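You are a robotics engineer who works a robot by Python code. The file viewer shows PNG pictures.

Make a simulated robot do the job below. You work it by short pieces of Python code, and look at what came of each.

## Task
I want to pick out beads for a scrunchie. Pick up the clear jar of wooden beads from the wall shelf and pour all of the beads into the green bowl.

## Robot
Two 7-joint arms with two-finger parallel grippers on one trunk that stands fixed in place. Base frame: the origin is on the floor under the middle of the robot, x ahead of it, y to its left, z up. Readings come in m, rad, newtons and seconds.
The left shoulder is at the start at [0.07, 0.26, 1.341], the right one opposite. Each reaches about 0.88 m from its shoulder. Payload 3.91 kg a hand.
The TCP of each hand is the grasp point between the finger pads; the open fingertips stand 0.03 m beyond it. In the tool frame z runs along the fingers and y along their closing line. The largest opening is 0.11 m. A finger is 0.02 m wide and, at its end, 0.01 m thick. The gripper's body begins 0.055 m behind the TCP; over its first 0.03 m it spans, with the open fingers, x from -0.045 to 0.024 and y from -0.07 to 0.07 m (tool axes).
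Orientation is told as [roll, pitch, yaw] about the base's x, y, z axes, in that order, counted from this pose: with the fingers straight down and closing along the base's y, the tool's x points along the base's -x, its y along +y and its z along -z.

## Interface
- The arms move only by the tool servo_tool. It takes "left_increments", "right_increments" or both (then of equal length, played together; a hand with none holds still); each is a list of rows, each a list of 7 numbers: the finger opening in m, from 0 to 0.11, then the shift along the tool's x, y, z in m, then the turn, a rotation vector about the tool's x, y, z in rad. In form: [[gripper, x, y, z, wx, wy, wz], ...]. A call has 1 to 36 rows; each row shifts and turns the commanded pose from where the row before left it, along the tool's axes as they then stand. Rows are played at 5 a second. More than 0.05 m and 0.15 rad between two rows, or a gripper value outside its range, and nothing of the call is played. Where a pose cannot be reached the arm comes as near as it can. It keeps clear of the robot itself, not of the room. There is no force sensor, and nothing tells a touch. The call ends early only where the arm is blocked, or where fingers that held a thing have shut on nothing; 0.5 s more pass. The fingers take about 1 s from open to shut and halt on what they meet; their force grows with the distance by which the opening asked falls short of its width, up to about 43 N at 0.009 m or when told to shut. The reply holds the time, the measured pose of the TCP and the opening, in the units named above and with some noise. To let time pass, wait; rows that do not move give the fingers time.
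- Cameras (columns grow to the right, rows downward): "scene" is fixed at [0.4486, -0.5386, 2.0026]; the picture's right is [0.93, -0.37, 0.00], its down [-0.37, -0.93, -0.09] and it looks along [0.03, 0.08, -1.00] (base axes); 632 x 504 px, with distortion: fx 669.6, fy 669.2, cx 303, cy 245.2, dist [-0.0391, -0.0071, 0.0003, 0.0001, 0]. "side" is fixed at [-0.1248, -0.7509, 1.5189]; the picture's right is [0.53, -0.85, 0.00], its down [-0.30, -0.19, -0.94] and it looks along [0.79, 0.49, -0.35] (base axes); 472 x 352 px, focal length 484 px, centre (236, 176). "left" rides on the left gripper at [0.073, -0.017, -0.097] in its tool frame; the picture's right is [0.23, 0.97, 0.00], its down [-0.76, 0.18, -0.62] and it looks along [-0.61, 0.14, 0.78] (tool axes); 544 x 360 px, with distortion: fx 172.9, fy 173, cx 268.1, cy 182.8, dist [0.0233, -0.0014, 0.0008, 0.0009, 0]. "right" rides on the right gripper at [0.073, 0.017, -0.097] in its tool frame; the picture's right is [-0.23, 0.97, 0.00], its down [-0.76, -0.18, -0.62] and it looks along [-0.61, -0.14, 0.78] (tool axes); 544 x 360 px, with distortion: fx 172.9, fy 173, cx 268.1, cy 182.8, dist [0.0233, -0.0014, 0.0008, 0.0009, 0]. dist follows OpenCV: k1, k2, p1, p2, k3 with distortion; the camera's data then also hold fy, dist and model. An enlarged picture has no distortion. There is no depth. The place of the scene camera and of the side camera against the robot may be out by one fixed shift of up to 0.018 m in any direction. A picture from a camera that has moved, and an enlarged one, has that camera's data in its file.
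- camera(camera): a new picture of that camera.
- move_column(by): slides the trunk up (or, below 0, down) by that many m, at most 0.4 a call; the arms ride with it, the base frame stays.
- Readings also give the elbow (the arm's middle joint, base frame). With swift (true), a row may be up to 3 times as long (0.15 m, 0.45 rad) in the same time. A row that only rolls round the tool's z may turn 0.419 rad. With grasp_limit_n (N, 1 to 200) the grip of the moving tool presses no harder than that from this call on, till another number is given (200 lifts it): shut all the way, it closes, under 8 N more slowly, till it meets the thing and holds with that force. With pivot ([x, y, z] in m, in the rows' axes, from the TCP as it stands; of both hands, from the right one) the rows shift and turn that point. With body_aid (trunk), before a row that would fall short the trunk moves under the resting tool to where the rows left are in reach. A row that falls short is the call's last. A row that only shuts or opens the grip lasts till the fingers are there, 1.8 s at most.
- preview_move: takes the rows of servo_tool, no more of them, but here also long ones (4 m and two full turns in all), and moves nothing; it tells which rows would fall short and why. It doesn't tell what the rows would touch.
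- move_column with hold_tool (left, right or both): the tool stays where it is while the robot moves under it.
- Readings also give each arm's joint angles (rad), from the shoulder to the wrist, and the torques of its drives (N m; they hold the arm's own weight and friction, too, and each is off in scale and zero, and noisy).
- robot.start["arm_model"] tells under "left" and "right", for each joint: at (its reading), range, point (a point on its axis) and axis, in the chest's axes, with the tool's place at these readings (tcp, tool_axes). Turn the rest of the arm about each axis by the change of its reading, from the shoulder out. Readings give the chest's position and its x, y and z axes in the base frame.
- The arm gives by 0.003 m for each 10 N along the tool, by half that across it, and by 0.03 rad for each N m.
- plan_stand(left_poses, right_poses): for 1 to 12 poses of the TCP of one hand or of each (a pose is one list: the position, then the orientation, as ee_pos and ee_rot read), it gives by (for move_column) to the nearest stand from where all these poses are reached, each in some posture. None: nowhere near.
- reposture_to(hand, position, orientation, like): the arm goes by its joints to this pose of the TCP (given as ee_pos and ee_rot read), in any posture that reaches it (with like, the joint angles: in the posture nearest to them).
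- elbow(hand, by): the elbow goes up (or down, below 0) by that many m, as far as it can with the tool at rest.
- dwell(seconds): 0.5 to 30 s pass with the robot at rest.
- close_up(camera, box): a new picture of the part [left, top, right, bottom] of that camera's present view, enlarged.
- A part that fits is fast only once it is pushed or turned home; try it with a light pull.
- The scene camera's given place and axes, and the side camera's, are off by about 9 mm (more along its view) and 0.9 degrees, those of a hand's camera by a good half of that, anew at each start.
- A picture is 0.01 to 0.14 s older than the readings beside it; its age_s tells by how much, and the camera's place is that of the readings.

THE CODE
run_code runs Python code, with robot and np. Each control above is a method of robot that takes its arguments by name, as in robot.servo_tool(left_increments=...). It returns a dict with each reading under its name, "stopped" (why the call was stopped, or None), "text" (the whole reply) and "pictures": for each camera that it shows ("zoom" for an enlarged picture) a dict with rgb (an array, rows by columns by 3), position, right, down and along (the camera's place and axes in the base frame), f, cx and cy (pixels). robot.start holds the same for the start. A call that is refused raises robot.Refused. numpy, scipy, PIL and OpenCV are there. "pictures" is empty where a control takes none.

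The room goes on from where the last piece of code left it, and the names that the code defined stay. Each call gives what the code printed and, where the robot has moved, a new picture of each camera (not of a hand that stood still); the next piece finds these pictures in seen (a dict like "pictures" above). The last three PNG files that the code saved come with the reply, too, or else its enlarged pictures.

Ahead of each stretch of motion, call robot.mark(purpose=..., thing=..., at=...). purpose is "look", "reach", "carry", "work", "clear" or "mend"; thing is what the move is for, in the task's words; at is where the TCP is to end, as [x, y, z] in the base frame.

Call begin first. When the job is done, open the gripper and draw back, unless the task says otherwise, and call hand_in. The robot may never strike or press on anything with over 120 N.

Request:
begin()

```text
The code runs in /workdir/runs/start0.
clock: 0.0
left_ee_pos: [0.3826, -0.0546, 1.3255]
left_ee_rot: [-0.001, -0.001, 0.0]
left_finger_gap: 0.1101
left_joint angles: [2.429, -0.093, -1.751, 1.738, -1.115, 0.792, -2.773]
left_joint torques: [15.27, 7.76, 5.45, -5.8, 0.12, -0.26, 0.1]
left_elbow: [0.3196, 0.194, 1.6195]
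right_ee_pos: [0.3016, -0.3882, 1.4191]
right_ee_rot: [0.001, 0.001, 0.001]
right_finger_gap: 0.1098
right_joint angles: [0.136, 2.494, 0.431, 2.159, -1.311, 1.044, 2.463]
right_joint torques: [5.43, 9.77, 3.56, -5.86, -0.12, -0.05, -0.05]
right_elbow: [0.0536, -0.4745, 1.6497]
trunk travel left (down, up): [-0.851, 0.089]
chest position: [0.0005, -0.0005, 1.3403]
chest axes: [[1.0, -0.0004, -0.0001], [0.0004, 1.0, 0.0002], [0.0001, -0.0002, 1.0]]
at 0 s; pictures: scene, right, left, side
```

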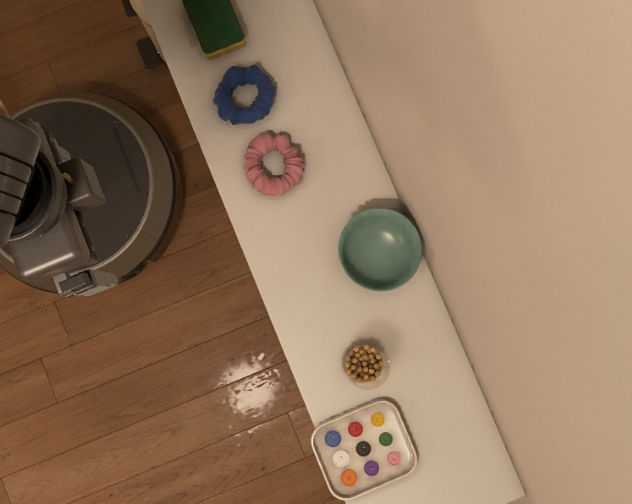

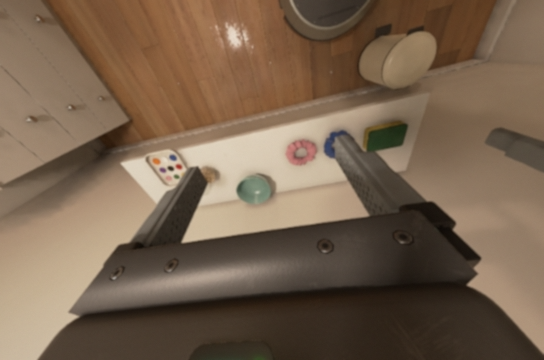

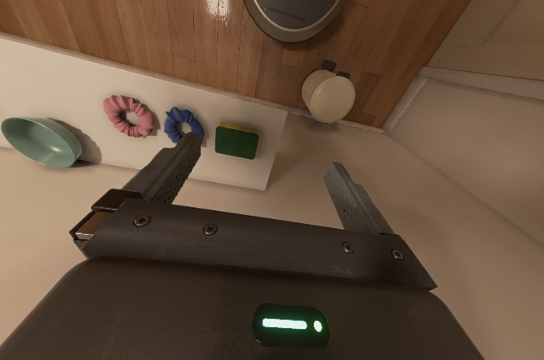

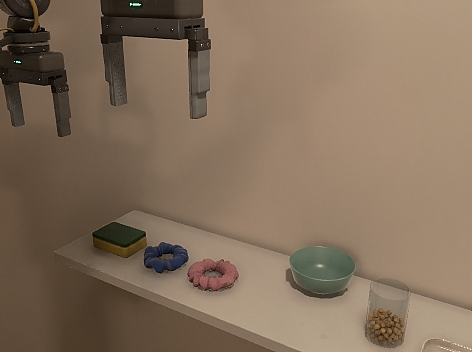

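```python
import json
print(robot.start.keys())
for k,v in robot.start['pictures'].items():
    print(k,{a:(b if a!='rgb' else b.shape) for a,b in v.items()})
print(robot.start['arm_model'])
print(robot.start['text'])
z1=robot.close_up(camera='scene',box=[300,180,460,420])
z2=robot.close_up(camera='side',box=[275,230,435,350])
z3=robot.close_up(camera='right',box=[140,130,300,230])
for z in (z1,z2,z3):
    print({a:(b if a!='rgb' else b.shape) for a,b in z['pictures']['zoom'].items()})
```

```text
dict_keys(['stopped', 'text', 'clock', 'left_ee_pos', 'left_ee_rot', 'left_finger_gap', 'left_joint angles', 'left_joint torques', 'left_elbow', 'right_ee_pos', 'right_ee_rot', 'right_finger_gap', 'right_joint angles', 'right_joint torques', 'right_elbow', 'trunk travel left (down, up)', 'chest position', 'chest axes', 'pictures', 'arm_model'])
scene {'position': array([ 0.4486, -0.5386,  2.0026]), 'right': array([ 0.9292, -0.3696,  0.    ]), 'down': array([-0.3682, -0.9255, -0.0884]), 'along': array([ 0.0327,  0.0821, -0.9961]), 'f': 669.6, 'cx': 303.0, 'cy': 245.2, 'fy': 669.2, 'dist': array([-0.0391, -0.0071,  0.0003,  0.0001,  0.    ]), 'model': 'radial', 'age_s': 0.026, 'rgb': (504, 632, 3)}
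right {'position': array([ 0.228 , -0.3712,  1.5159]), 'right': array([0.2278, 0.9737, 0.0019]), 'down': array([ 0.7614, -0.1793,  0.623 ]), 'along': array([ 0.6069, -0.1405, -0.7822]), 'f': 172.9, 'cx': 268.1, 'cy': 182.8, 'fy': 173.0, 'dist': array([ 0.0233, -0.0014,  0.0008,  0.0009,  0.    ]), 'model': 'radial', 'age_s': 0.033, 'rgb': (360, 544, 3)}
left {'position': array([ 0.3102, -0.0709,  1.4241]), 'right': array([-0.2263,  0.974 , -0.0011]), 'down': array([0.7621, 0.1777, 0.6225]), 'along': array([ 0.6066,  0.1401, -0.7826]), 'f': 172.9, 'cx': 268.1, 'cy': 182.8, 'fy': 173.0, 'dist': array([ 0.0233, -0.0014,  0.0008,  0.0009,  0.    ]), 'model': 'radial', 'age_s': 0.034, 'rgb': (360, 544, 3)}
side {'position': array([-0.1248, -0.7509,  1.5189]), 'right': array([ 0.5284, -0.849 ,  0.    ]), 'down': array([-0.3011, -0.1874, -0.935 ]), 'along': array([ 0.7938,  0.4941, -0.3546]), 'f': 483.6, 'cx': 236.0, 'cy': 176.0, 'age_s': 0.017, 'rgb': (352, 472, 3)}
{'left': {'at': [2.4288, -0.09233, -1.75144, 1.73748, -1.11596, 0.79238, -2.7728], 'range': [[-1.15192, 2.96706], [-0.40143, 2.56563], [-2.56563, 2.56563], [0.03491, 2.51327], [-1.46608, 1.46608], [-2.00713, 2.00713], [-3.00197, 3.00197]], 'point': [[0.0699, 0.1881, 0.0], [0.0699, 0.2604, 0.0], [0.1438, 0.25, 0.0856], [0.3186, 0.1952, 0.2793], [0.3314, -0.0333, 0.2299], [0.3829, -0.0532, 0.1755], [0.3829, -0.0532, 0.1205]], 'axis': [[0.0, -1.0, 0.0002], [-0.7566, 0.0001, 0.6539], [-0.6511, 0.092, -0.7534], [0.7551, 0.1788, -0.6308], [-0.6548, 0.2532, -0.7121], [0.3609, 0.9326, -0.0002], [-0.0001, 0.0003, 1.0]], 'slides': [False, False, False, False, False, False, False], 'tcp': [0.3829, -0.0532, -0.0145], 'tool_axes': [[-1.0, 0.0004, -0.0001], [0.0004, 1.0, -0.0003], [0.0001, -0.0003, -1.0]]}, 'right': {'at': [0.13614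, 2.49338, 0.43145, 2.15984, -1.31022, 1.04353, 2.46301], 'range': [[-1.15192, 2.96706], [-0.40143, 2.56563], [-2.56563, 2.56563], [0.03491, 2.51327], [-1.46608, 1.46608], [-2.00713, 2.00713], [-3.00197, 3.00197]], 'point': [[0.0699, -0.1875, 0.0001], [0.0699, -0.2599, 0.0001], [0.0576, -0.3284, 0.0898], [0.0557, -0.4779, 0.3106], [0.2489, -0.3456, 0.3076], [0.3011, -0.3876, 0.2686], [0.3011, -0.3875, 0.2136]], 'axis': [[0.0, -1.0, 0.0002], [-0.9907, 0.0, -0.1358], [-0.1082, -0.6036, 0.7899], [-0.4888, 0.7242, 0.4864], [0.3909, -0.3166, 0.8643], [0.6276, 0.7785, 0.0013], [0.0009, 0.001, -1.0]], 'slides': [False, False, False, False, False, False, False], 'tcp': [0.3012, -0.3874, 0.0786], 'tool_axes': [[-1.0, -0.0002, -0.0009], [-0.0002, 1.0, 0.001], [0.0009, 0.001, -1.0]]}}
clock: 0.0
left_ee_pos: [0.3826, -0.0546, 1.3255]
left_ee_rot: [-0.001, -0.001, 0.0]
left_finger_gap: 0.1101
left_joint angles: [2.429, -0.093, -1.751, 1.738, -1.115, 0.792, -2.773]
left_joint torques: [15.27, 7.76, 5.45, -5.8, 0.12, -0.26, 0.1]
left_elbow: [0.3196, 0.194, 1.6195]
right_ee_pos: [0.3016, -0.3882, 1.4191]
right_ee_rot: [0.001, 0.001, 0.001]
right_finger_gap: 0.1098
right_joint angles: [0.136, 2.494, 0.431, 2.159, -1.311, 1.044, 2.463]
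right_joint torques: [5.43, 9.77, 3.56, -5.86, -0.12, -0.05, -0.05]
right_elbow: [0.0536, -0.4745, 1.6497]
trunk travel left (down, up): [-0.851, 0.089]
chest position: [0.0005, -0.0005, 1.3403]
chest axes: [[1.0, -0.0004, -0.0001], [0.0004, 1.0, 0.0002], [0.0001, -0.0002, 1.0]]
{'position': array([ 0.4486, -0.5386,  2.0026]), 'right': array([ 0.9292, -0.3696,  0.    ]), 'down': array([-0.3682, -0.9255, -0.0884]), 'along': array([ 0.0327,  0.0821, -0.9961]), 'f': 1400.6, 'cx': 154.1, 'cy': 136.8, 'age_s': 0.026, 'rgb': (504, 632, 3)}
{'position': array([-0.1248, -0.7509,  1.5189]), 'right': array([ 0.5284, -0.849 ,  0.    ]), 'down': array([-0.3011, -0.1874, -0.935 ]), 'along': array([ 0.7938,  0.4941, -0.3546]), 'f': 1418.4, 'cx': -113.1, 'cy': -158.4, 'age_s': 0.017, 'rgb': (352, 472, 3)}
{'position': array([ 0.228 , -0.3712,  1.5159]), 'right': array([0.2278, 0.9737, 0.0019]), 'down': array([ 0.7614, -0.1793,  0.623 ]), 'along': array([ 0.6069, -0.1405, -0.7822]), 'f': 592.6, 'cx': 434.6, 'cy': 188.7, 'age_s': 0.033, 'rgb': (358, 544, 3)}
at 0 s; pictures: 002_zoom.png, 003_zoom.png, 004_zoom.png
```

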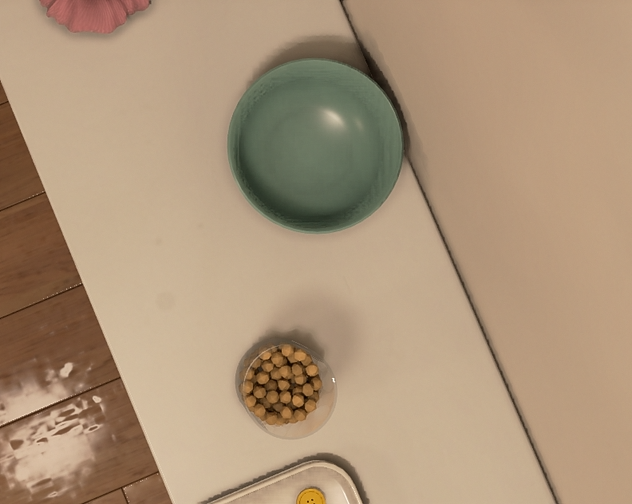

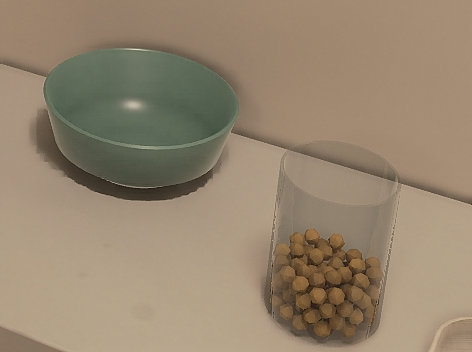

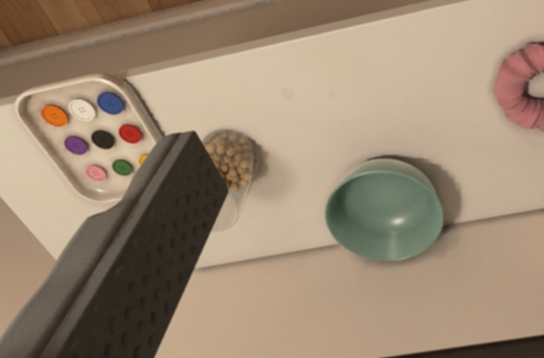

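```python
import cv2
from PIL import Image
from scipy.spatial.transform import Rotation as Rot
from scipy.optimize import least_squares
P0=robot.start['pictures']
def ray(c,u,v):
    if 'dist' in c:
        K=np.array([[c['f'],0,c['cx']],[0,c['fy'],c['cy']],[0,0,1]])
        x,y=cv2.undistortPoints(np.array([[[u,v]]],float),K,np.array(c['dist']))[0,0]
    else:
        x=(u-c['cx'])/c['f'];y=(v-c['cy'])/c['f']
    d=c['along']+x*c['right']+y*c['down']
    return np.array(c['position']),d/np.linalg.norm(d)
def proj(c,p):
    p=np.atleast_2d(p)-c['position']
    q=np.stack([p@c['right'],p@c['down'],p@c['along']],1)
    if 'dist' in c:
        K=np.array([[c['f'],0,c['cx']],[0,c['fy'],c['cy']],[0,0,1]])
        return cv2.projectPoints(q,np.zeros(3),np.zeros(3),K,np.array(c['dist']))[0][:,0]
    return np.stack([c['cx']+c['f']*q[:,0]/q[:,2],c['cy']+c['f']*q[:,1]/q[:,2]],1)
def tri(obs):
    A=np.zeros((3,3));b=np.zeros(3);R=[]
    for c,u,v in obs:
        o,d=ray(c,u,v);M=np.eye(3)-np.outer(d,d);A+=M;b+=M@o;R.append((o,M))
    p=np.linalg.solve(A,b)
    return p,[round(float(np.linalg.norm(M@(p-o))),4) for o,M in R]
def atz(c,u,v,z):
    o,d=ray(c,u,v);return o+d*(z-o[2])/d[2]
def zoom(cam,box):
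    return robot.close_up(camera=cam,box=box)['pictures']['zoom']
Zs_j=zoom('scene',[315,320,420,404])
Zd_j=zoom('side',[335,272,440,351])
Zs_b=zoom('scene',[322,200,442,296])
```

```text
at 0 s; pictures: 005_zoom.png, 006_zoom.png, 007_zoom.png
```

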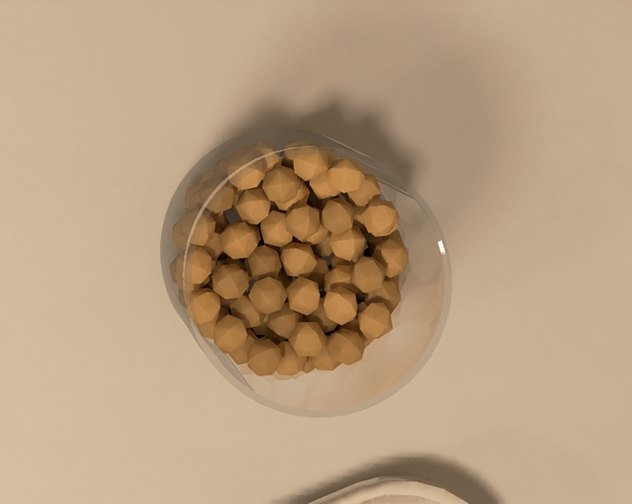

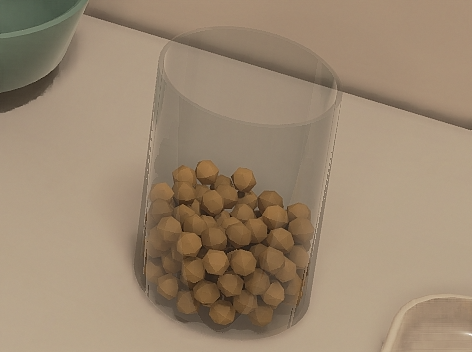

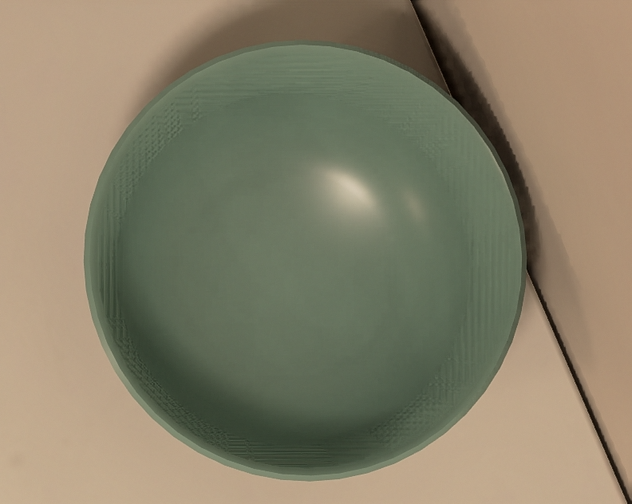

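```python
for k in ['right','left','side']:
    im=Image.fromarray(P0[k]['rgb']);im.resize((im.width*3,im.height*3),Image.BICUBIC).save(f'big_{k}.png')
```

```text
at 0 s; pictures: big_right.png, big_left.png, big_side.png
```

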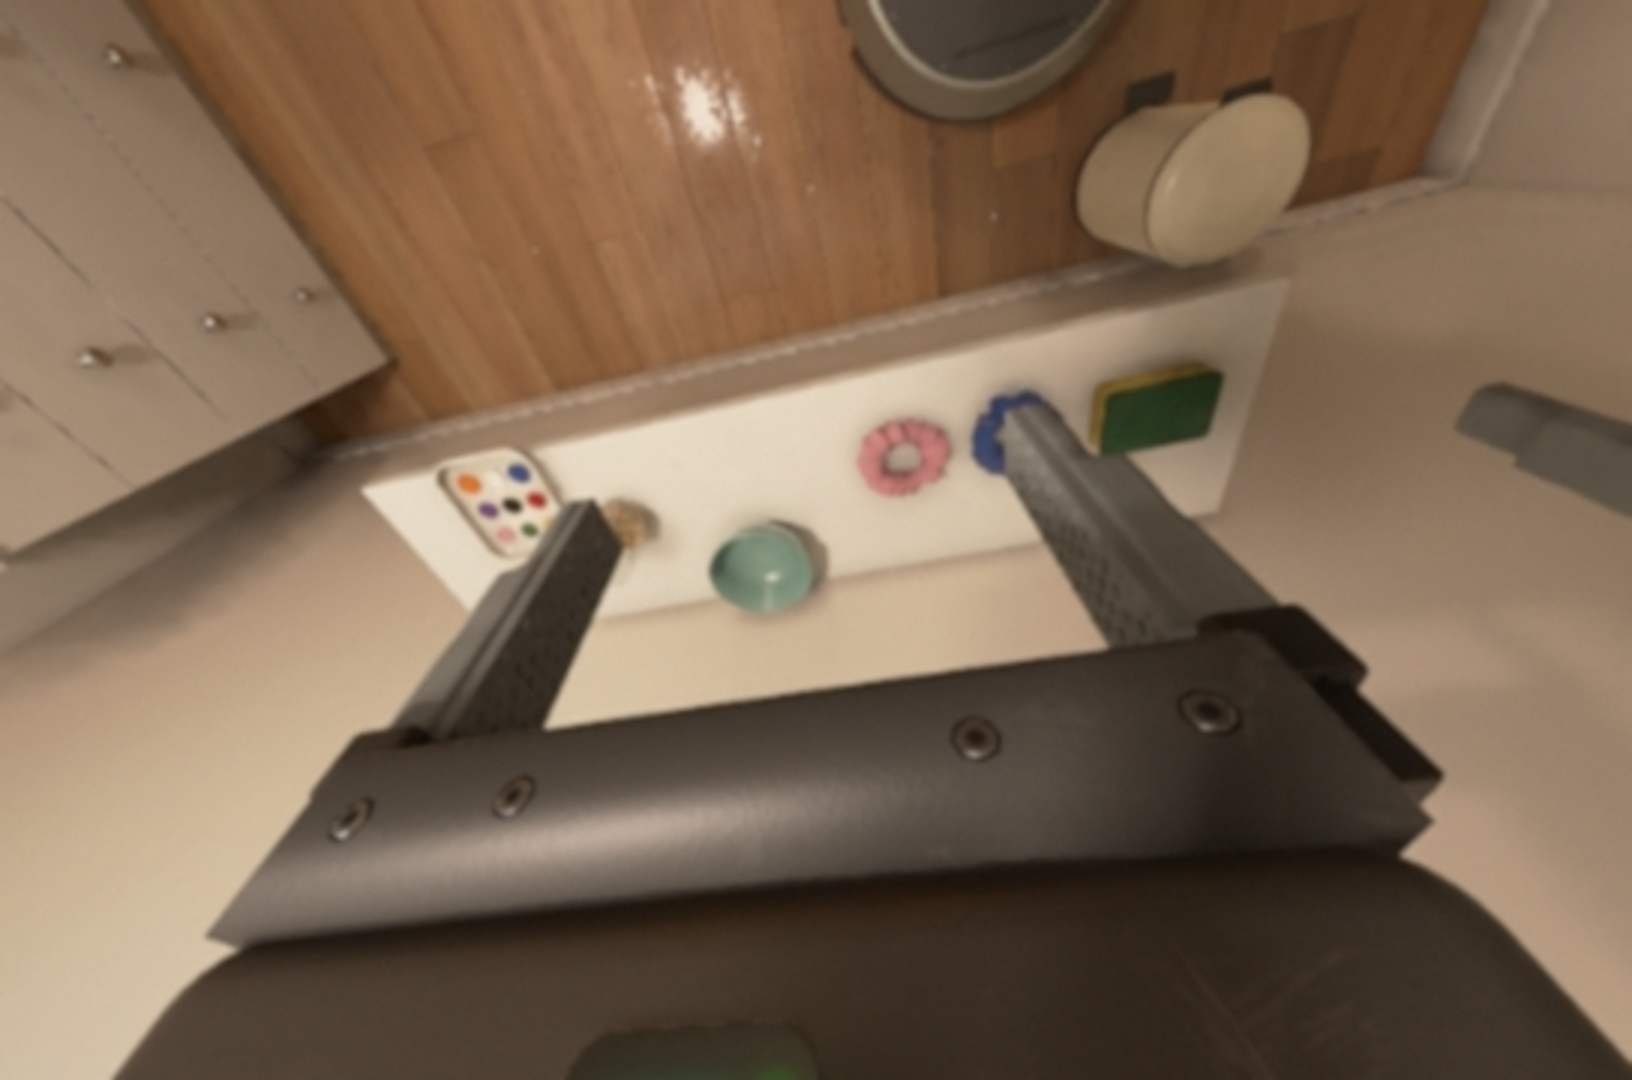

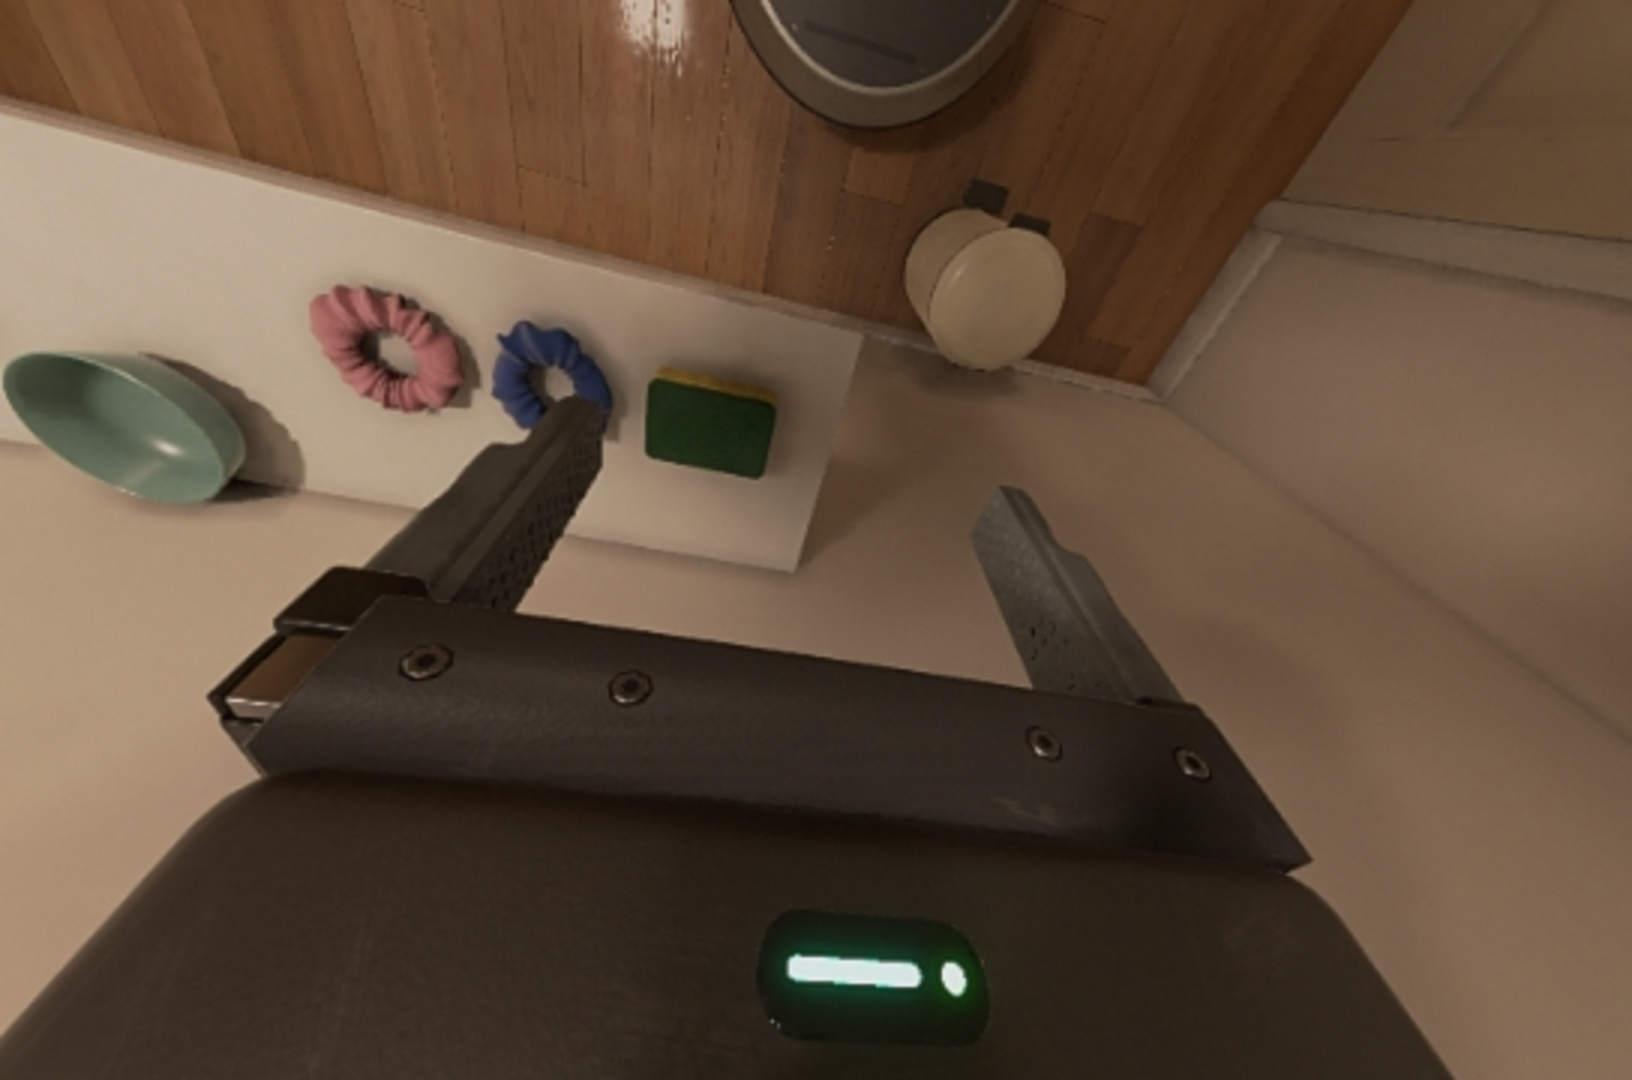

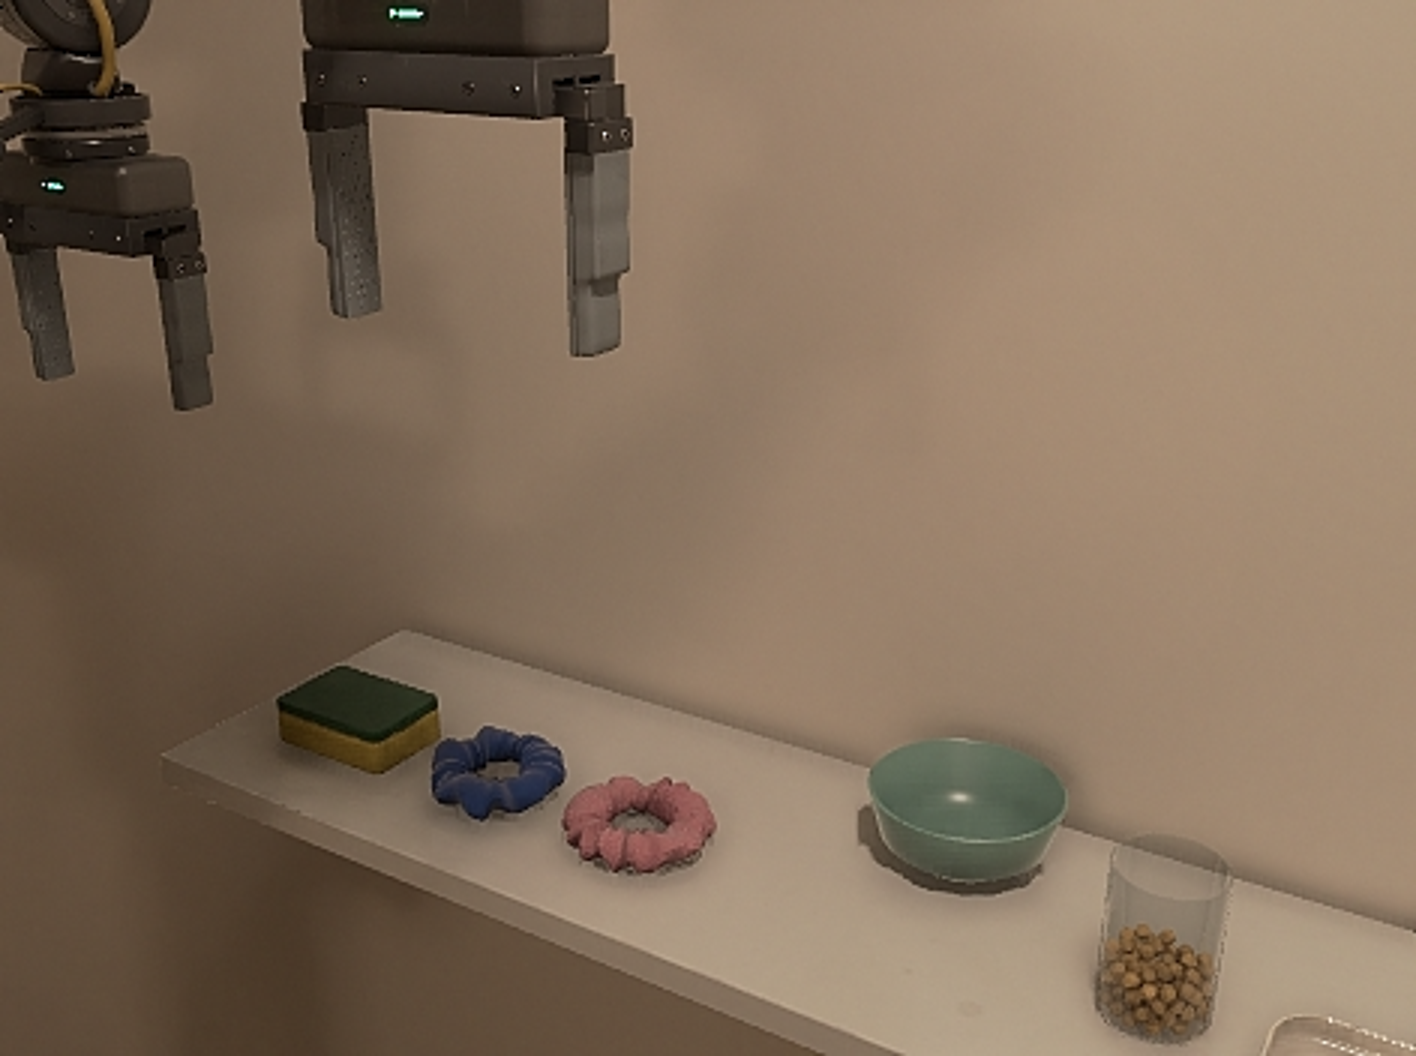

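```python
S,D,Lc,Rc=P0['scene'],P0['side'],P0['left'],P0['right']
Zr=z3['pictures']['zoom'];Zd=z2['pictures']['zoom'];Zs=z1['pictures']['zoom']
def b3(u,v): return ((u+.5)/3-.5,(v+.5)/3-.5)
pts={
'BL':[('left',Lc,*b3(796,572)),('right',Rc,*b3(1219,512)),('side',D,*b3(405,630))],
'FL':[('left',Lc,*b3(862,336)),('right',Rc,*b3(1287,279)),('side',D,*b3(162,756))],
'pink':[('scene',S,274,163),('left',Lc,*b3(388,350)),('right',Rc,*b3(903,457)),('side',D,*b3(639,821))],
'blue':[('scene',S,245,95),('left',Lc,*b3(552,380)),('side',D,*b3(498,770))],
'b_or':[('scene',S,348.5,478),('right',Zr,55,115)],
'b_bl':[('scene',S,333,438.5),('right',Zr,111,103)],
'b_bk':[('scene',S,363.5,449),('right',Zr,102,139)],
'b_pk':[('scene',S,394,458),('right',Zr,96,173)],
'b_rd':[('scene',S,355.5,429),('right',Zr,130,133)],
'spot':[('scene',Zs,165,300),('right',Zr,288,93),('side',Zd,143,312)],
'bowl':[('scene',Zs_b,305,261),('right',Zr,384,216),('side',Zd,141,96)],
'jtop':[('scene',Zs_j,318,281),('side',Zd_j,251,75)],
'jbot':[('scene',Zs_j,282,251),('side',Zd_j,226,285)],
}
for k,v in pts.items(): print(k,*tri([o[1:] for o in v]))
s=robot.start
for h in ['left','right']:
    p=np.array(s[h+'_ee_pos'])
    print(h,(proj(D,[p+[0,.06,-.03],p+[0,-.06,-.03]])+.5)*3-.5)
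```

```text
BL [ 0.6371935  -0.00412177  1.04242393] [0.0015, 0.0092, 0.0086]
FL [ 0.40784294 -0.00455747  1.03836393] [0.0032, 0.0067, 0.0099]
pink [ 0.48833926 -0.32914191  1.05317675] [0.0062, 0.0044, 0.0066, 0.0075]
blue [ 0.48379908 -0.21980049  1.05360584] [0.0052, 0.0035, 0.0033]
b_or [ 0.42373308 -0.78292309  1.04423332] [0.007, 0.007]
b_bl [ 0.42357067 -0.7237897   1.04628885] [0.0068, 0.0068]
b_bk [ 0.45727945 -0.75354801  1.04621061] [0.0061, 0.0061]
b_pk [ 0.49182041 -0.78099881  1.0472673 ] [0.0055, 0.0055]
b_rd [ 0.45706338 -0.72358391  1.04681104] [0.006, 0.006]
spot [ 0.44730333 -0.558134    1.04520001] [0.0078, 0.0077, 0.0097]
bowl [ 0.57406056 -0.50137643  1.08800233] [0.0067, 0.0057, 0.0092]
jtop [ 0.49460429 -0.63614006  1.12428381] [0.009, 0.009]
jbot [ 0.49390106 -0.63679253  1.04267296] [0.0086, 0.0086]
left [[ 74.90450424 383.81521675]
 [213.29279061 413.97301244]]
right [[382.43146469 318.13790486]
 [622.9340409  355.81695514]]
at 0 s; pictures: none, as the robot has not moved
```

```python
Zd_f=zoom('side',[0,20,220,180])
Zr_f=zoom('right',[150,100,400,265])
Zl_f=zoom('left',[150,100,400,265])
```

```text
at 0 s; pictures: 008_zoom.png, 009_zoom.png, 010_zoom.png
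```

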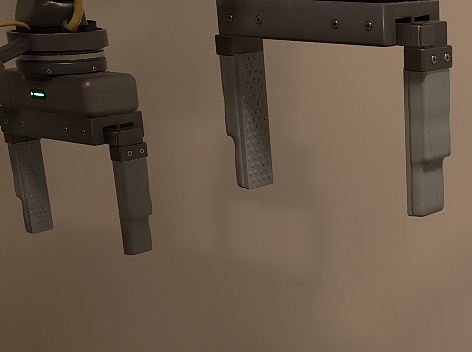

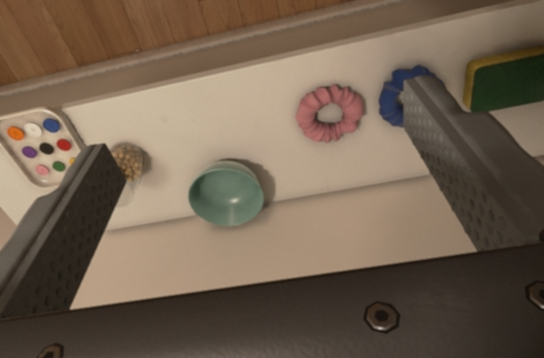

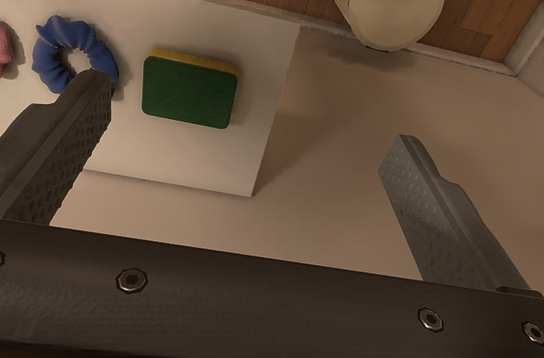

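```python
R0=np.diag([-1.,1,-1])
def Rof(rpy): return Rot.from_euler('xyz',rpy).as_matrix()@R0
def rpyof(R): return Rot.from_matrix(R@R0.T).as_euler('xyz')
def toolpt(h,q,s=robot.start): return np.array(s[h+'_ee_pos'])+Rof(s[h+'_ee_rot'])@np.array(q)
known=[
('right',Zr_f,106,144,toolpt('right',[.01,-.055,.03])),
('right',Zr_f,127,179,toolpt('right',[-.01,-.055,.03])),
('right',Zr_f,404,80,toolpt('right',[.01,.055,.03])),
('right',Zr_f,404,125,toolpt('right',[-.01,.055,.03])),
('left',Zl_f,399,134,toolpt('left',[.01,.055,.03])),
('left',Zl_f,378,171,toolpt('left',[-.01,.055,.03])),
('left',Zl_f,111,74,toolpt('left',[.01,-.055,.03])),
('left',Zl_f,111,119,toolpt('left',[-.01,-.055,.03])),
('side',Zd_f,255,186,toolpt('right',[0,.06,.03])),
('side',Zd_f,426,212,toolpt('right',[0,-.06,.03])),
('side',Zd_f,39,231,toolpt('left',[0,.06,.03])),
('side',Zd_f,138,252,toolpt('left',[0,-.06,.03])),
]
for n,c,u,v,p in known: print(n,(u,v),proj(c,p).round(1))
names=['scene','side','left','right']
def adj(c,d):
    c=dict(c);Rr=Rot.from_rotvec(d[3:]).as_matrix()
    c['position']=c['position']+d[:3]
    for k in ['right','down','along']: c[k]=Rr@c[k]
    return c
keys=list(pts)
x0=np.concatenate([np.zeros(27)]+[tri([o[1:] for o in pts[k]])[0] for k in keys])
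f0={'scene':669,'side':484,'left':173,'right':173}
def unpack(x):
    d={n:x[6*i:6*i+6].copy() for i,n in enumerate(names)}
    d['scene'][:3]+=x[24:27];d['side'][:3]+=x[24:27]
    return d,{k:x[27+3*i:30+3*i] for i,k in enumerate(keys)}
def res(x):
    d,P=unpack(x);r=[]
    for k in keys:
        for n,c,u,v in pts[k]:
            sg=1.5 if k in('pink','blue') else .7
            r+=list((proj(adj(c,d[n]),P[k])[0]-[u,v])/(c['f']/f0[n])/sg)
    for n,c,u,v,p in known:
        r+=list((proj(adj(c,d[n]),p)[0]-[u,v])/(c['f']/f0[n])/1.3)
    for i,n in enumerate(names):
        k=1 if i<2 else .55
        r+=list(x[6*i:6*i+3]/(.0055*k))+list(x[6*i+3:6*i+6]/(.009*k))
    r+=list(x[24:27]/.008)
    z=P['BL'][2]
    for k in['FL','spot','jbot']: r.append((P[k][2]-z)/.001)
    for k in['b_bl','b_bk','b_pk','b_rd']: r.append((P[k][2]-P['b_or'][2])/.0005)
    r.append((P['b_or'][2]-z-.006)/.003)
    return np.array(r)
sol=least_squares(res,x0,x_scale=.01)
dcam,PP=unpack(sol.x)
cov=np.linalg.inv(sol.jac.T@sol.jac);sd=np.sqrt(np.diag(cov))
print(sol.cost*2,len(sol.fun)-len(x0))
for n in names: print(n,dcam[n].round(4))
for i,k in enumerate(keys): print(k,PP[k].round(4),sd[27+3*i:30+3*i].round(4))
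```

```text
right (106, 144) [[115.4 134.9]]
right (127, 179) [[137.  174.2]]
right (404, 80) [[404.2  73.2]]
right (404, 125) [[403.8 122. ]]
left (399, 134) [[398.8 129.5]]
left (378, 171) [[377.6 169.2]]
left (111, 74) [[111.1  68.4]]
left (111, 119) [[111.6 117.4]]
side (255, 186) [[272.6 188.2]]
side (426, 212) [[444.7 215.4]]
side (39, 231) [[ 53.  235.4]]
side (138, 252) [[151.9 256.8]]
24.8530266653282 59
scene [ 0.0045  0.0014 -0.0129  0.0054 -0.0063 -0.0018]
side [ 0.0012 -0.0071 -0.0015 -0.0044 -0.0036 -0.0047]
left [-0.0013 -0.0004 -0.0009  0.0006 -0.0031  0.0015]
right [ 0.0011  0.0017 -0.004  -0.0001  0.0059  0.0018]
BL [ 0.646  -0.0025  1.0324] [0.0035 0.0024 0.0031]
FL [ 0.411  -0.0056  1.0323] [0.0018 0.0021 0.0031]
pink [ 0.4952 -0.3299  1.0461] [0.0025 0.0021 0.0037]
blue [ 0.4931 -0.2212  1.0471] [0.0028 0.0023 0.004 ]
b_or [ 0.4286 -0.7788  1.037 ] [0.0027 0.0039 0.0038]
b_bl [ 0.4288 -0.7207  1.037 ] [0.0025 0.0035 0.0038]
b_bk [ 0.4627 -0.7501  1.037 ] [0.0027 0.0037 0.0038]
b_pk [ 0.4975 -0.7776  1.0371] [0.0029 0.0039 0.0038]
b_rd [ 0.4627 -0.7204  1.037 ] [0.0026 0.0035 0.0038]
spot [ 0.4564 -0.5592  1.0326] [0.0023 0.0023 0.0032]
bowl [ 0.5847 -0.5022  1.0771] [0.0028 0.0022 0.0032]
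jtop [ 0.5065 -0.6378  1.1164] [0.0025 0.0028 0.0028]
jbot [ 0.5067 -0.6384  1.0326] [0.0026 0.0029 0.0032]
at 0 s; pictures: none, as the robot has not moved
```

```python
A=lambda c,n:adj(c,dcam[n])
zs=1.0325
def circ(c,r,n=60):
    t=np.linspace(0,2*np.pi,n);return np.array(c)+r*np.stack([np.cos(t),np.sin(t),0*t],1)
for nm,c,pp,z in [('jar',Zs_j,[(184,275),(451,285),(318,145),(318,417)],1.1164),('bowl',Zs_b,[(85,261),(526,261),(305,42),(305,481)],1.0771)]:
    q=np.array([atz(A(c,'scene'),*p,z) for p in pp]);print(nm,q.mean(0),np.linalg.norm(q[0]-q[1]),np.linalg.norm(q[2]-q[3]))
print('bead',np.linalg.norm(atz(A(Zs_j,'scene'),283,260,1.07)-atz(A(Zs_j,'scene'),319,260,1.07)))
print('wall',[atz(A(S,'scene'),*p,zs).round(4) for p in [(314,0),(400,200),(430,270),(524,495)]])
print('front',[atz(A(S,'scene'),*p,zs).round(4) for p in [(165,60),(250,272),(312,422)]])
print('tray',[atz(A(S,'scene'),*p,zs+.015).round(4) for p in [(320,423),(385,397),(400,405),(418,455),(410,472),(345,498),(330,490),(312,440)]])
def overlay(c,curves,name,col=(255,0,0)):
    im=np.ascontiguousarray(c['rgb'].copy())
    for cv in curves:
        for u,v in proj(c,cv): 
            if abs(u)<5000 and abs(v)<5000: cv2.circle(im,(int(round(u)),int(round(v))),1,col,-1)
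    Image.fromarray(im).save(name)
J=np.array([.5066,-.638,zs]);B=np.array([.5847,-.5022,1.0771])
cur=[circ(J,.03,30),circ(J+[0,0,.084],.03,30),circ(B,.0575,40),circ([B[0],B[1],zs],.03,20)]
overlay(A(Zd,'side'),cur,'o1.png');overlay(A(Zs_j,'scene'),cur,'o2.png');overlay(A(Zd_j,'side'),cur,'o3.png')
```

```text
jar [ 0.50666304 -0.63809119  1.1164    ] 0.0576700739922001 0.05796175955024871
bowl [ 0.58476884 -0.50192162  1.0771    ] 0.11521514470714338 0.11509840453338552
bead 0.008189628266188138
wall [array([ 0.6431, -0.1166,  1.0325]), array([ 0.6456, -0.4442,  1.0325]), array([ 0.6466, -0.5539,  1.0325]), array([ 0.6477, -0.8948,  1.0325])]
front [array([ 0.4032, -0.1212,  1.0325]), array([ 0.406 , -0.4608,  1.0325]), array([ 0.4098, -0.6896,  1.0325])]
tray [array([ 0.4202, -0.6926,  1.0475]), array([ 0.5172, -0.6933,  1.0475]), array([ 0.5323, -0.7112,  1.0475]), array([ 0.5294, -0.7835,  1.0475]), array([ 0.5104, -0.8006,  1.0475]), array([ 0.4142, -0.7995,  1.0475]), array([ 0.3991, -0.7819,  1.0475]), array([ 0.4013, -0.7099,  1.0475])]
at 0 s; pictures: o1.png, o2.png, o3.png
```

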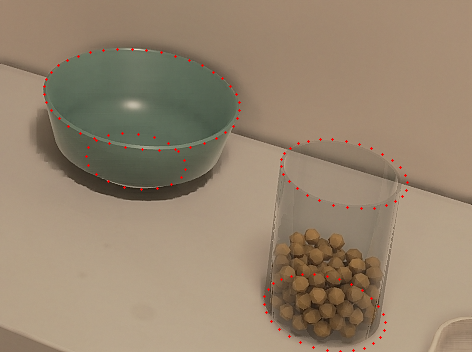

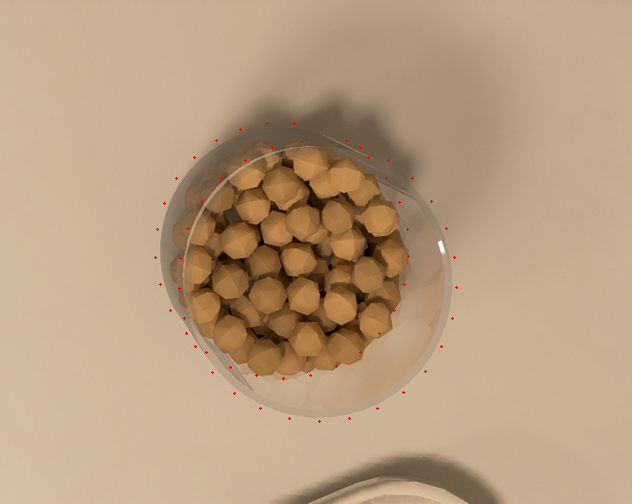

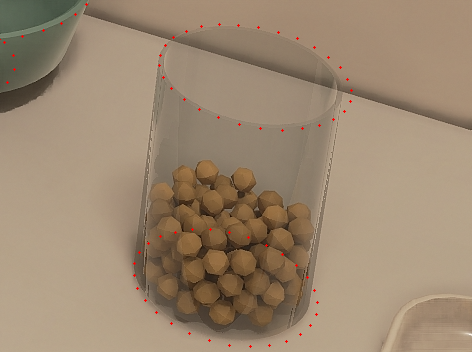

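```python
am=robot.start['arm_model']['right']
q0=np.array(am['at']);rng=np.array(am['range']);AP=np.array(am['point']);AX=np.array(am['axis']);AX/=np.linalg.norm(AX,axis=1)[:,None]
chest=np.array(robot.start['chest position'])
def rv(v): return Rot.from_rotvec(v).as_matrix()
def fk(q,ch=chest):
    R=np.eye(3);t=np.zeros(3);ps=[];ax=[]
    for i in range(7):
        ps.append(R@AP[i]+t+ch);ax.append(R@AX[i])
        Ri=rv(AX[i]*(q[i]-q0[i]));t=t+R@(AP[i]-Ri@AP[i]);R=R@Ri
    return R@np.array(am['tcp'])+t+ch,R@np.array(am['tool_axes']).T,np.array(ps),np.array(ax)
def ik(p,R,q,ch=chest,n=40,kn=.03):
    q=q.copy();mid=rng.mean(1);hw=(rng[:,1]-rng[:,0])/2
    for it in range(n):
        pp,RR,ps,ax=fk(q,ch)
        e=np.r_[p-pp,Rot.from_matrix(R@RR.T).as_rotvec()*.3]
        if np.linalg.norm(e)<1e-4 and it>2: break
        Jm=np.r_[np.cross(ax,pp-ps).T,ax.T*.3]
        Ji=Jm.T@np.linalg.inv(Jm@Jm.T+1e-5*np.eye(6))
        dq=Ji@e
        if it<3: dq+=(np.eye(7)-Ji@Jm)@(-kn*((q-mid)/hw)**5*3)
        dq*=min(1,.3/np.abs(dq).max())
        q=np.clip(q+dq,rng[:,0]+.02,rng[:,1]-.02)
    return q,np.linalg.norm(e)
ez=np.array([0,0,1.]);d2r=np.pi/180
def Rgrasp(psi,al,camup):
    R=rv(ez*psi)@rv([0,-(np.pi/2-al),0])@R0
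    return R@rv(ez*np.pi) if camup else R
p_s=np.array(robot.start['right_ee_pos']);R_s=Rof(robot.start['right_ee_rot'])
def follow(poses,q,ch=chest):
    Q=[];E=[]
    for p,R in poses:
        q,e=ik(p,R,q,ch);Q.append(q);E.append(e)
    return np.array(Q),np.array(E)
np.set_printoptions(precision=3,suppress=True,linewidth=160)
for al in (20,40):
  for psi in (-30,0,20):
    for roll in (0,-np.pi,np.pi):
        Rg=Rgrasp(psi*d2r,al*d2r,False);w=Rot.from_matrix(Rg@R_s.T).as_rotvec();pg=J+[0,0,.04]
        poses=[(p_s+(pg-p_s)*t,rv(w*t)@R_s@rv(ez*roll*t)) for t in np.linspace(0,1,25)]
        Q,E=follow(poses,q0);print(al,psi,round(roll,1),Q[-1],E.max().round(4),fk(Q[-1])[2][3])
```

```text
20 -30 0 [ 0.189  1.486 -0.854  1.904  0.403 -0.847  1.535] 0.0 [ 0.101 -0.635  1.29 ]
20 -30 -3.1 [ 0.165  1.485 -0.827  1.904  0.401 -0.847 -1.609] 0.0 [ 0.1   -0.635  1.289]
20 -30 3.1 [ 0.705  1.507 -1.416  1.903  0.433 -0.854  2.982] 0.5209 [ 0.109 -0.636  1.302]
20 0 0 [ 0.636  1.595 -1.405  1.701  0.422 -0.099  1.531] 0.0 [ 0.087 -0.639  1.326]
20 0 -3.1 [ 0.578  1.595 -1.349  1.701  0.424 -0.099 -1.609] 0.0 [ 0.088 -0.639  1.327]
20 0 3.1 [ 2.947  2.522 -2.08   1.532 -1.446 -0.294  2.982] 0.3224 [ 0.029 -0.502  1.051]
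20 20 0 [ 0.708  1.558 -1.438  1.46   0.373  0.419  1.483] 0.0 [ 0.097 -0.638  1.316]
20 20 -3.1 [ 0.621  1.558 -1.349  1.46   0.371  0.42  -1.66 ] 0.0 [ 0.096 -0.638  1.316]
20 20 3.1 [ 0.678  0.648  1.614  0.936 -1.446 -1.084  2.982] 0.2149 [ 0.247 -0.513  1.119]
40 -30 0 [-0.711  1.765  0.181  1.875 -0.378 -0.661  2.254] 0.0 [ 0.145 -0.631  1.38 ]
40 -30 -3.1 [-0.683  1.822  0.086  1.877 -0.322 -0.652 -0.846] 0.0 [ 0.155 -0.626  1.396]
40 -30 3.1 [-1.132  1.821  1.266  1.828 -1.277 -0.768  2.982] 0.8267 [ 0.185 -0.62   1.384]
40 0 0 [ 0.345  1.625 -0.794  1.717 -0.249 -0.095  1.634] 0.0 [ 0.091 -0.639  1.346]
40 0 -3.1 [ 0.229  1.632 -0.692  1.717 -0.234 -0.093 -1.5  ] 0.0 [ 0.093 -0.639  1.349]
40 0 3.1 [ 1.142  0.187  1.827  1.644 -1.047 -1.928  2.325] 0.3847 [ 0.4   -0.36   1.181]
40 20 0 [ 0.393  1.575 -0.77   1.516 -0.358  0.321  1.323] 0.0 [ 0.099 -0.639  1.331]
40 20 -3.1 [ 0.248  1.576 -0.626  1.515 -0.356  0.322 -1.817] 0.0 [ 0.099 -0.639  1.331]
40 20 3.1 [ 1.132  0.283  1.758  1.472 -0.783 -1.987  1.955] 0.2828 [ 0.389 -0.395  1.185]
at 0 s; pictures: none, as the robot has not moved
```

```python
def boxpts(x,y,z,st=.005):
    g=[np.linspace(a,b,max(2,int(np.ceil((b-a)/st))+1)) for a,b in (x,y,z)]
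    P=np.stack(np.meshgrid(*g,indexing='ij'),-1);m=np.ones(P.shape[:3],bool);m[1:-1,1:-1,1:-1]=False
    return P[m]
def sph(c,r,n=300):
    i=np.arange(n)+.5;ph=np.arccos(1-2*i/n);th=np.pi*(1+5**.5)*i
    return np.array(c)+r*np.stack([np.cos(th)*np.sin(ph),np.sin(th)*np.sin(ph),np.cos(ph)],1)
def handparts(gap):
    h=gap/2;f=[]
    for sg in(1,-1):
        f+=[boxpts((-.01,.01),(h,h+.01),(0.005,.03),.003)*[1,sg,1],boxpts((-.011,.011),(h,h+.016),(-.04,.006),.003)*[1,sg,1],boxpts((-.013,.013),(h,h+.02),(-.058,-.04))*[1,sg,1]]
    return {'finger':np.vstack(f),'body':np.vstack([boxpts((-.045,.024),(-.07,.07),(-.085,-.055)),boxpts((-.045,.035),(-.07,.07),(-.115,-.085))]),
     'cam':sph([.08,.018,-.106],.03),'wrist':np.vstack([circ([0,0,z],.045,30) for z in np.arange(-.18,-.11,.01)]+[sph([0,0,-.19],.06)])}
JR,JH=.029,.084
jarpts=np.vstack([circ([0,0,z],JR,60) for z in np.linspace(0,JH,29)])
prof=np.array([[0,.005],[.025,.005],[.04,.011],[.049,.022],[.056,.0446],[.0576,.0446],[.052,.02],[.035,0]])
pr=np.vstack([np.linspace(prof[i],prof[i+1],15) for i in range(len(prof)-1)])
from scipy.spatial import cKDTree
prt=cKDTree(pr)
def dbox(P,lo,hi):
    d=np.maximum(np.array(lo)-P,P-np.array(hi));return np.linalg.norm(np.maximum(d,0),axis=1)+np.minimum(d.max(1),0)
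def clear(P):
    rz=np.stack([np.linalg.norm(P[:,:2]-B[:2],axis=1),P[:,2]-zs],1)
    return {'bowl':prt.query(rz)[0].min(),'wall':(.645-P[:,0]).min(),'shelf':dbox(P,[.405,-.9,zs-.022],[.66,0,zs]).min(),
      'tray':dbox(P,[.398,-.802,zs],[.533,-.691,zs+.018]).min(),'pink':dbox(P,[.45,-.375,zs],[.54,-.285,zs+.028]).min()}
def setup(al,hg,dep):
    # jar frame: origin at the bottom centre, x along the hand's azimuth
    Rt=Rgrasp(0,al,False);pt=np.array([0,0,hg])-Rt[:,2]*dep
    return pt,Rt
def jarpose(lip,phi,beta,th):
    e=np.array([np.cos(phi),np.sin(phi),0]);a=np.cross(ez,e)
    Rj=rv(a*th)@rv(ez*(phi-beta));l=np.array([JR*np.cos(beta),JR*np.sin(beta),JH])
    return lip-Rj@l,Rj
HP=handparts(.058)
def allclear(pj,Rj,pt,Rt,HP=HP):
    out={}
    for n,P in list(HP.items())+[('jar',None)]:
        W=(jarpts if P is None else P@Rt.T+pt)@Rj.T+pj
        for k,v in clear(W).items(): out[n+'-'+k]=v
    return out
def minlip(phi,beta,th,s,pt,Rt,c=.008):
    e=np.array([np.cos(phi),np.sin(phi),0]);h=.11
    for i in range(14):
        o=allclear(*jarpose(B-s*e+ez*h,phi,beta,th),pt,Rt);w=min(v for k,v in o.items() if 'wall' in k)
        o={k:v for k,v in o.items() if 'wall' not in k};k=min(o,key=o.get)
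        if o[k]-c<3e-4:break
        h-=o[k]-c
    return h,k,w
for al,hg,dep in[(30,.035,.01),(40,.035,.01),(22,.038,.01)]:
  pt,Rt=setup(al*d2r,hg,dep)
  o=allclear(J,np.eye(3),pt,Rt,handparts(.08));print('GRASP',al,[(k,round(v,3)) for k,v in sorted(o.items(),key=lambda t:t[1])[1:6]])
  for beta in(90,70,50):
    print(' ',beta,[(th,)+tuple((round(x,3) if not isinstance(x,str) else x) for x in minlip(85*d2r,beta*d2r,th*d2r,.02,pt,Rt)) for th in(75,90,105,120,135)])
```

```text
GRASP 30 [('finger-tray', np.float64(0.003)), ('cam-shelf', np.float64(0.016)), ('finger-shelf', np.float64(0.016)), ('jar-tray', np.float64(0.024)), ('body-tray', np.float64(0.029))]
  90 [(75, np.float64(0.051), 'body-bowl', np.float64(0.034)), (90, np.float64(0.049), 'body-bowl', np.float64(0.033)), (105, np.float64(0.057), 'body-bowl', np.float64(0.032)), (120, np.float64(0.062), 'body-bowl', np.float64(0.032)), (135, np.float64(0.061), 'body-bowl', np.float64(0.031))]
  70 [(75, np.float64(0.032), 'finger-bowl', np.float64(0.033)), (90, np.float64(0.033), 'body-bowl', np.float64(0.032)), (105, np.float64(0.038), 'body-bowl', np.float64(0.031)), (120, np.float64(0.041), 'body-bowl', np.float64(0.029)), (135, np.float64(0.041), 'body-bowl', np.float64(0.027))]
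  50 [(75, np.float64(0.031), 'finger-bowl', np.float64(0.025)), (90, np.float64(0.012), 'finger-bowl', np.float64(0.024)), (105, np.float64(0.005), 'body-bowl', np.float64(0.023)), (120, np.float64(0.011), 'body-bowl', np.float64(0.022)), (135, np.float64(0.017), 'body-bowl', np.float64(0.02))]
GRASP 40 [('finger-tray', np.float64(0.003)), ('finger-shelf', np.float64(0.014)), ('jar-tray', np.float64(0.024)), ('cam-shelf', np.float64(0.032)), ('body-tray', np.float64(0.04))]
  90 [(75, np.float64(0.051), 'body-bowl', np.float64(0.034)), (90, np.float64(0.049), 'body-bowl', np.float64(0.033)), (105, np.float64(0.062), 'body-bowl', np.float64(0.032)), (120, np.float64(0.073), 'body-bowl', np.float64(0.032)), (135, np.float64(0.079), 'body-bowl', np.float64(0.031))]
  70 [(75, np.float64(0.032), 'finger-bowl', np.float64(0.034)), (90, np.float64(0.034), 'body-bowl', np.float64(0.033)), (105, np.float64(0.042), 'body-bowl', np.float64(0.032)), (120, np.float64(0.049), 'body-bowl', np.float64(0.03)), (135, np.float64(0.054), 'body-bowl', np.float64(0.028))]
  50 [(75, np.float64(0.025), 'finger-bowl', np.float64(0.026)), (90, np.float64(0.019), 'body-bowl', np.float64(0.025)), (105, np.float64(0.025), 'body-bowl', np.float64(0.024)), (120, np.float64(0.031), 'body-bowl', np.float64(0.023)), (135, np.float64(0.034), 'body-bowl', np.float64(0.021))]
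GRASP 22 [('finger-tray', np.float64(0.004)), ('cam-shelf', np.float64(0.007)), ('finger-shelf', np.float64(0.021)), ('body-tray', np.float64(0.022)), ('jar-tray', np.float64(0.024))]
  90 [(75, np.float64(0.05), 'body-bowl', np.float64(0.034)), (90, np.float64(0.049), 'body-bowl', np.float64(0.033)), (105, np.float64(0.054), 'body-bowl', np.float64(0.032)), (120, np.float64(0.056), 'body-bowl', np.float64(0.032)), (135, np.float64(0.053), 'body-bowl', np.float64(0.031))]
  70 [(75, np.float64(0.034), 'finger-bowl', np.float64(0.033)), (90, np.float64(0.026), 'body-bowl', np.float64(0.032)), (105, np.float64(0.03), 'body-bowl', np.float64(0.03)), (120, np.float64(0.03), 'body-bowl', np.float64(0.029)), (135, np.float64(0.029), 'body-bowl', np.float64(0.027))]
  50 [(75, np.float64(0.034), 'finger-bowl', np.float64(0.025)), (90, np.float64(0.019), 'finger-bowl', np.float64(0.024)), (105, np.float64(0.005), 'finger-bowl', np.float64(0.023)), (120, np.float64(-0.003), 'body-bowl', np.float64(0.021)), (135, np.float64(0.004), 'body-bowl', np.float64(0.02))]
at 0 s; pictures: none, as the robot has not moved
```

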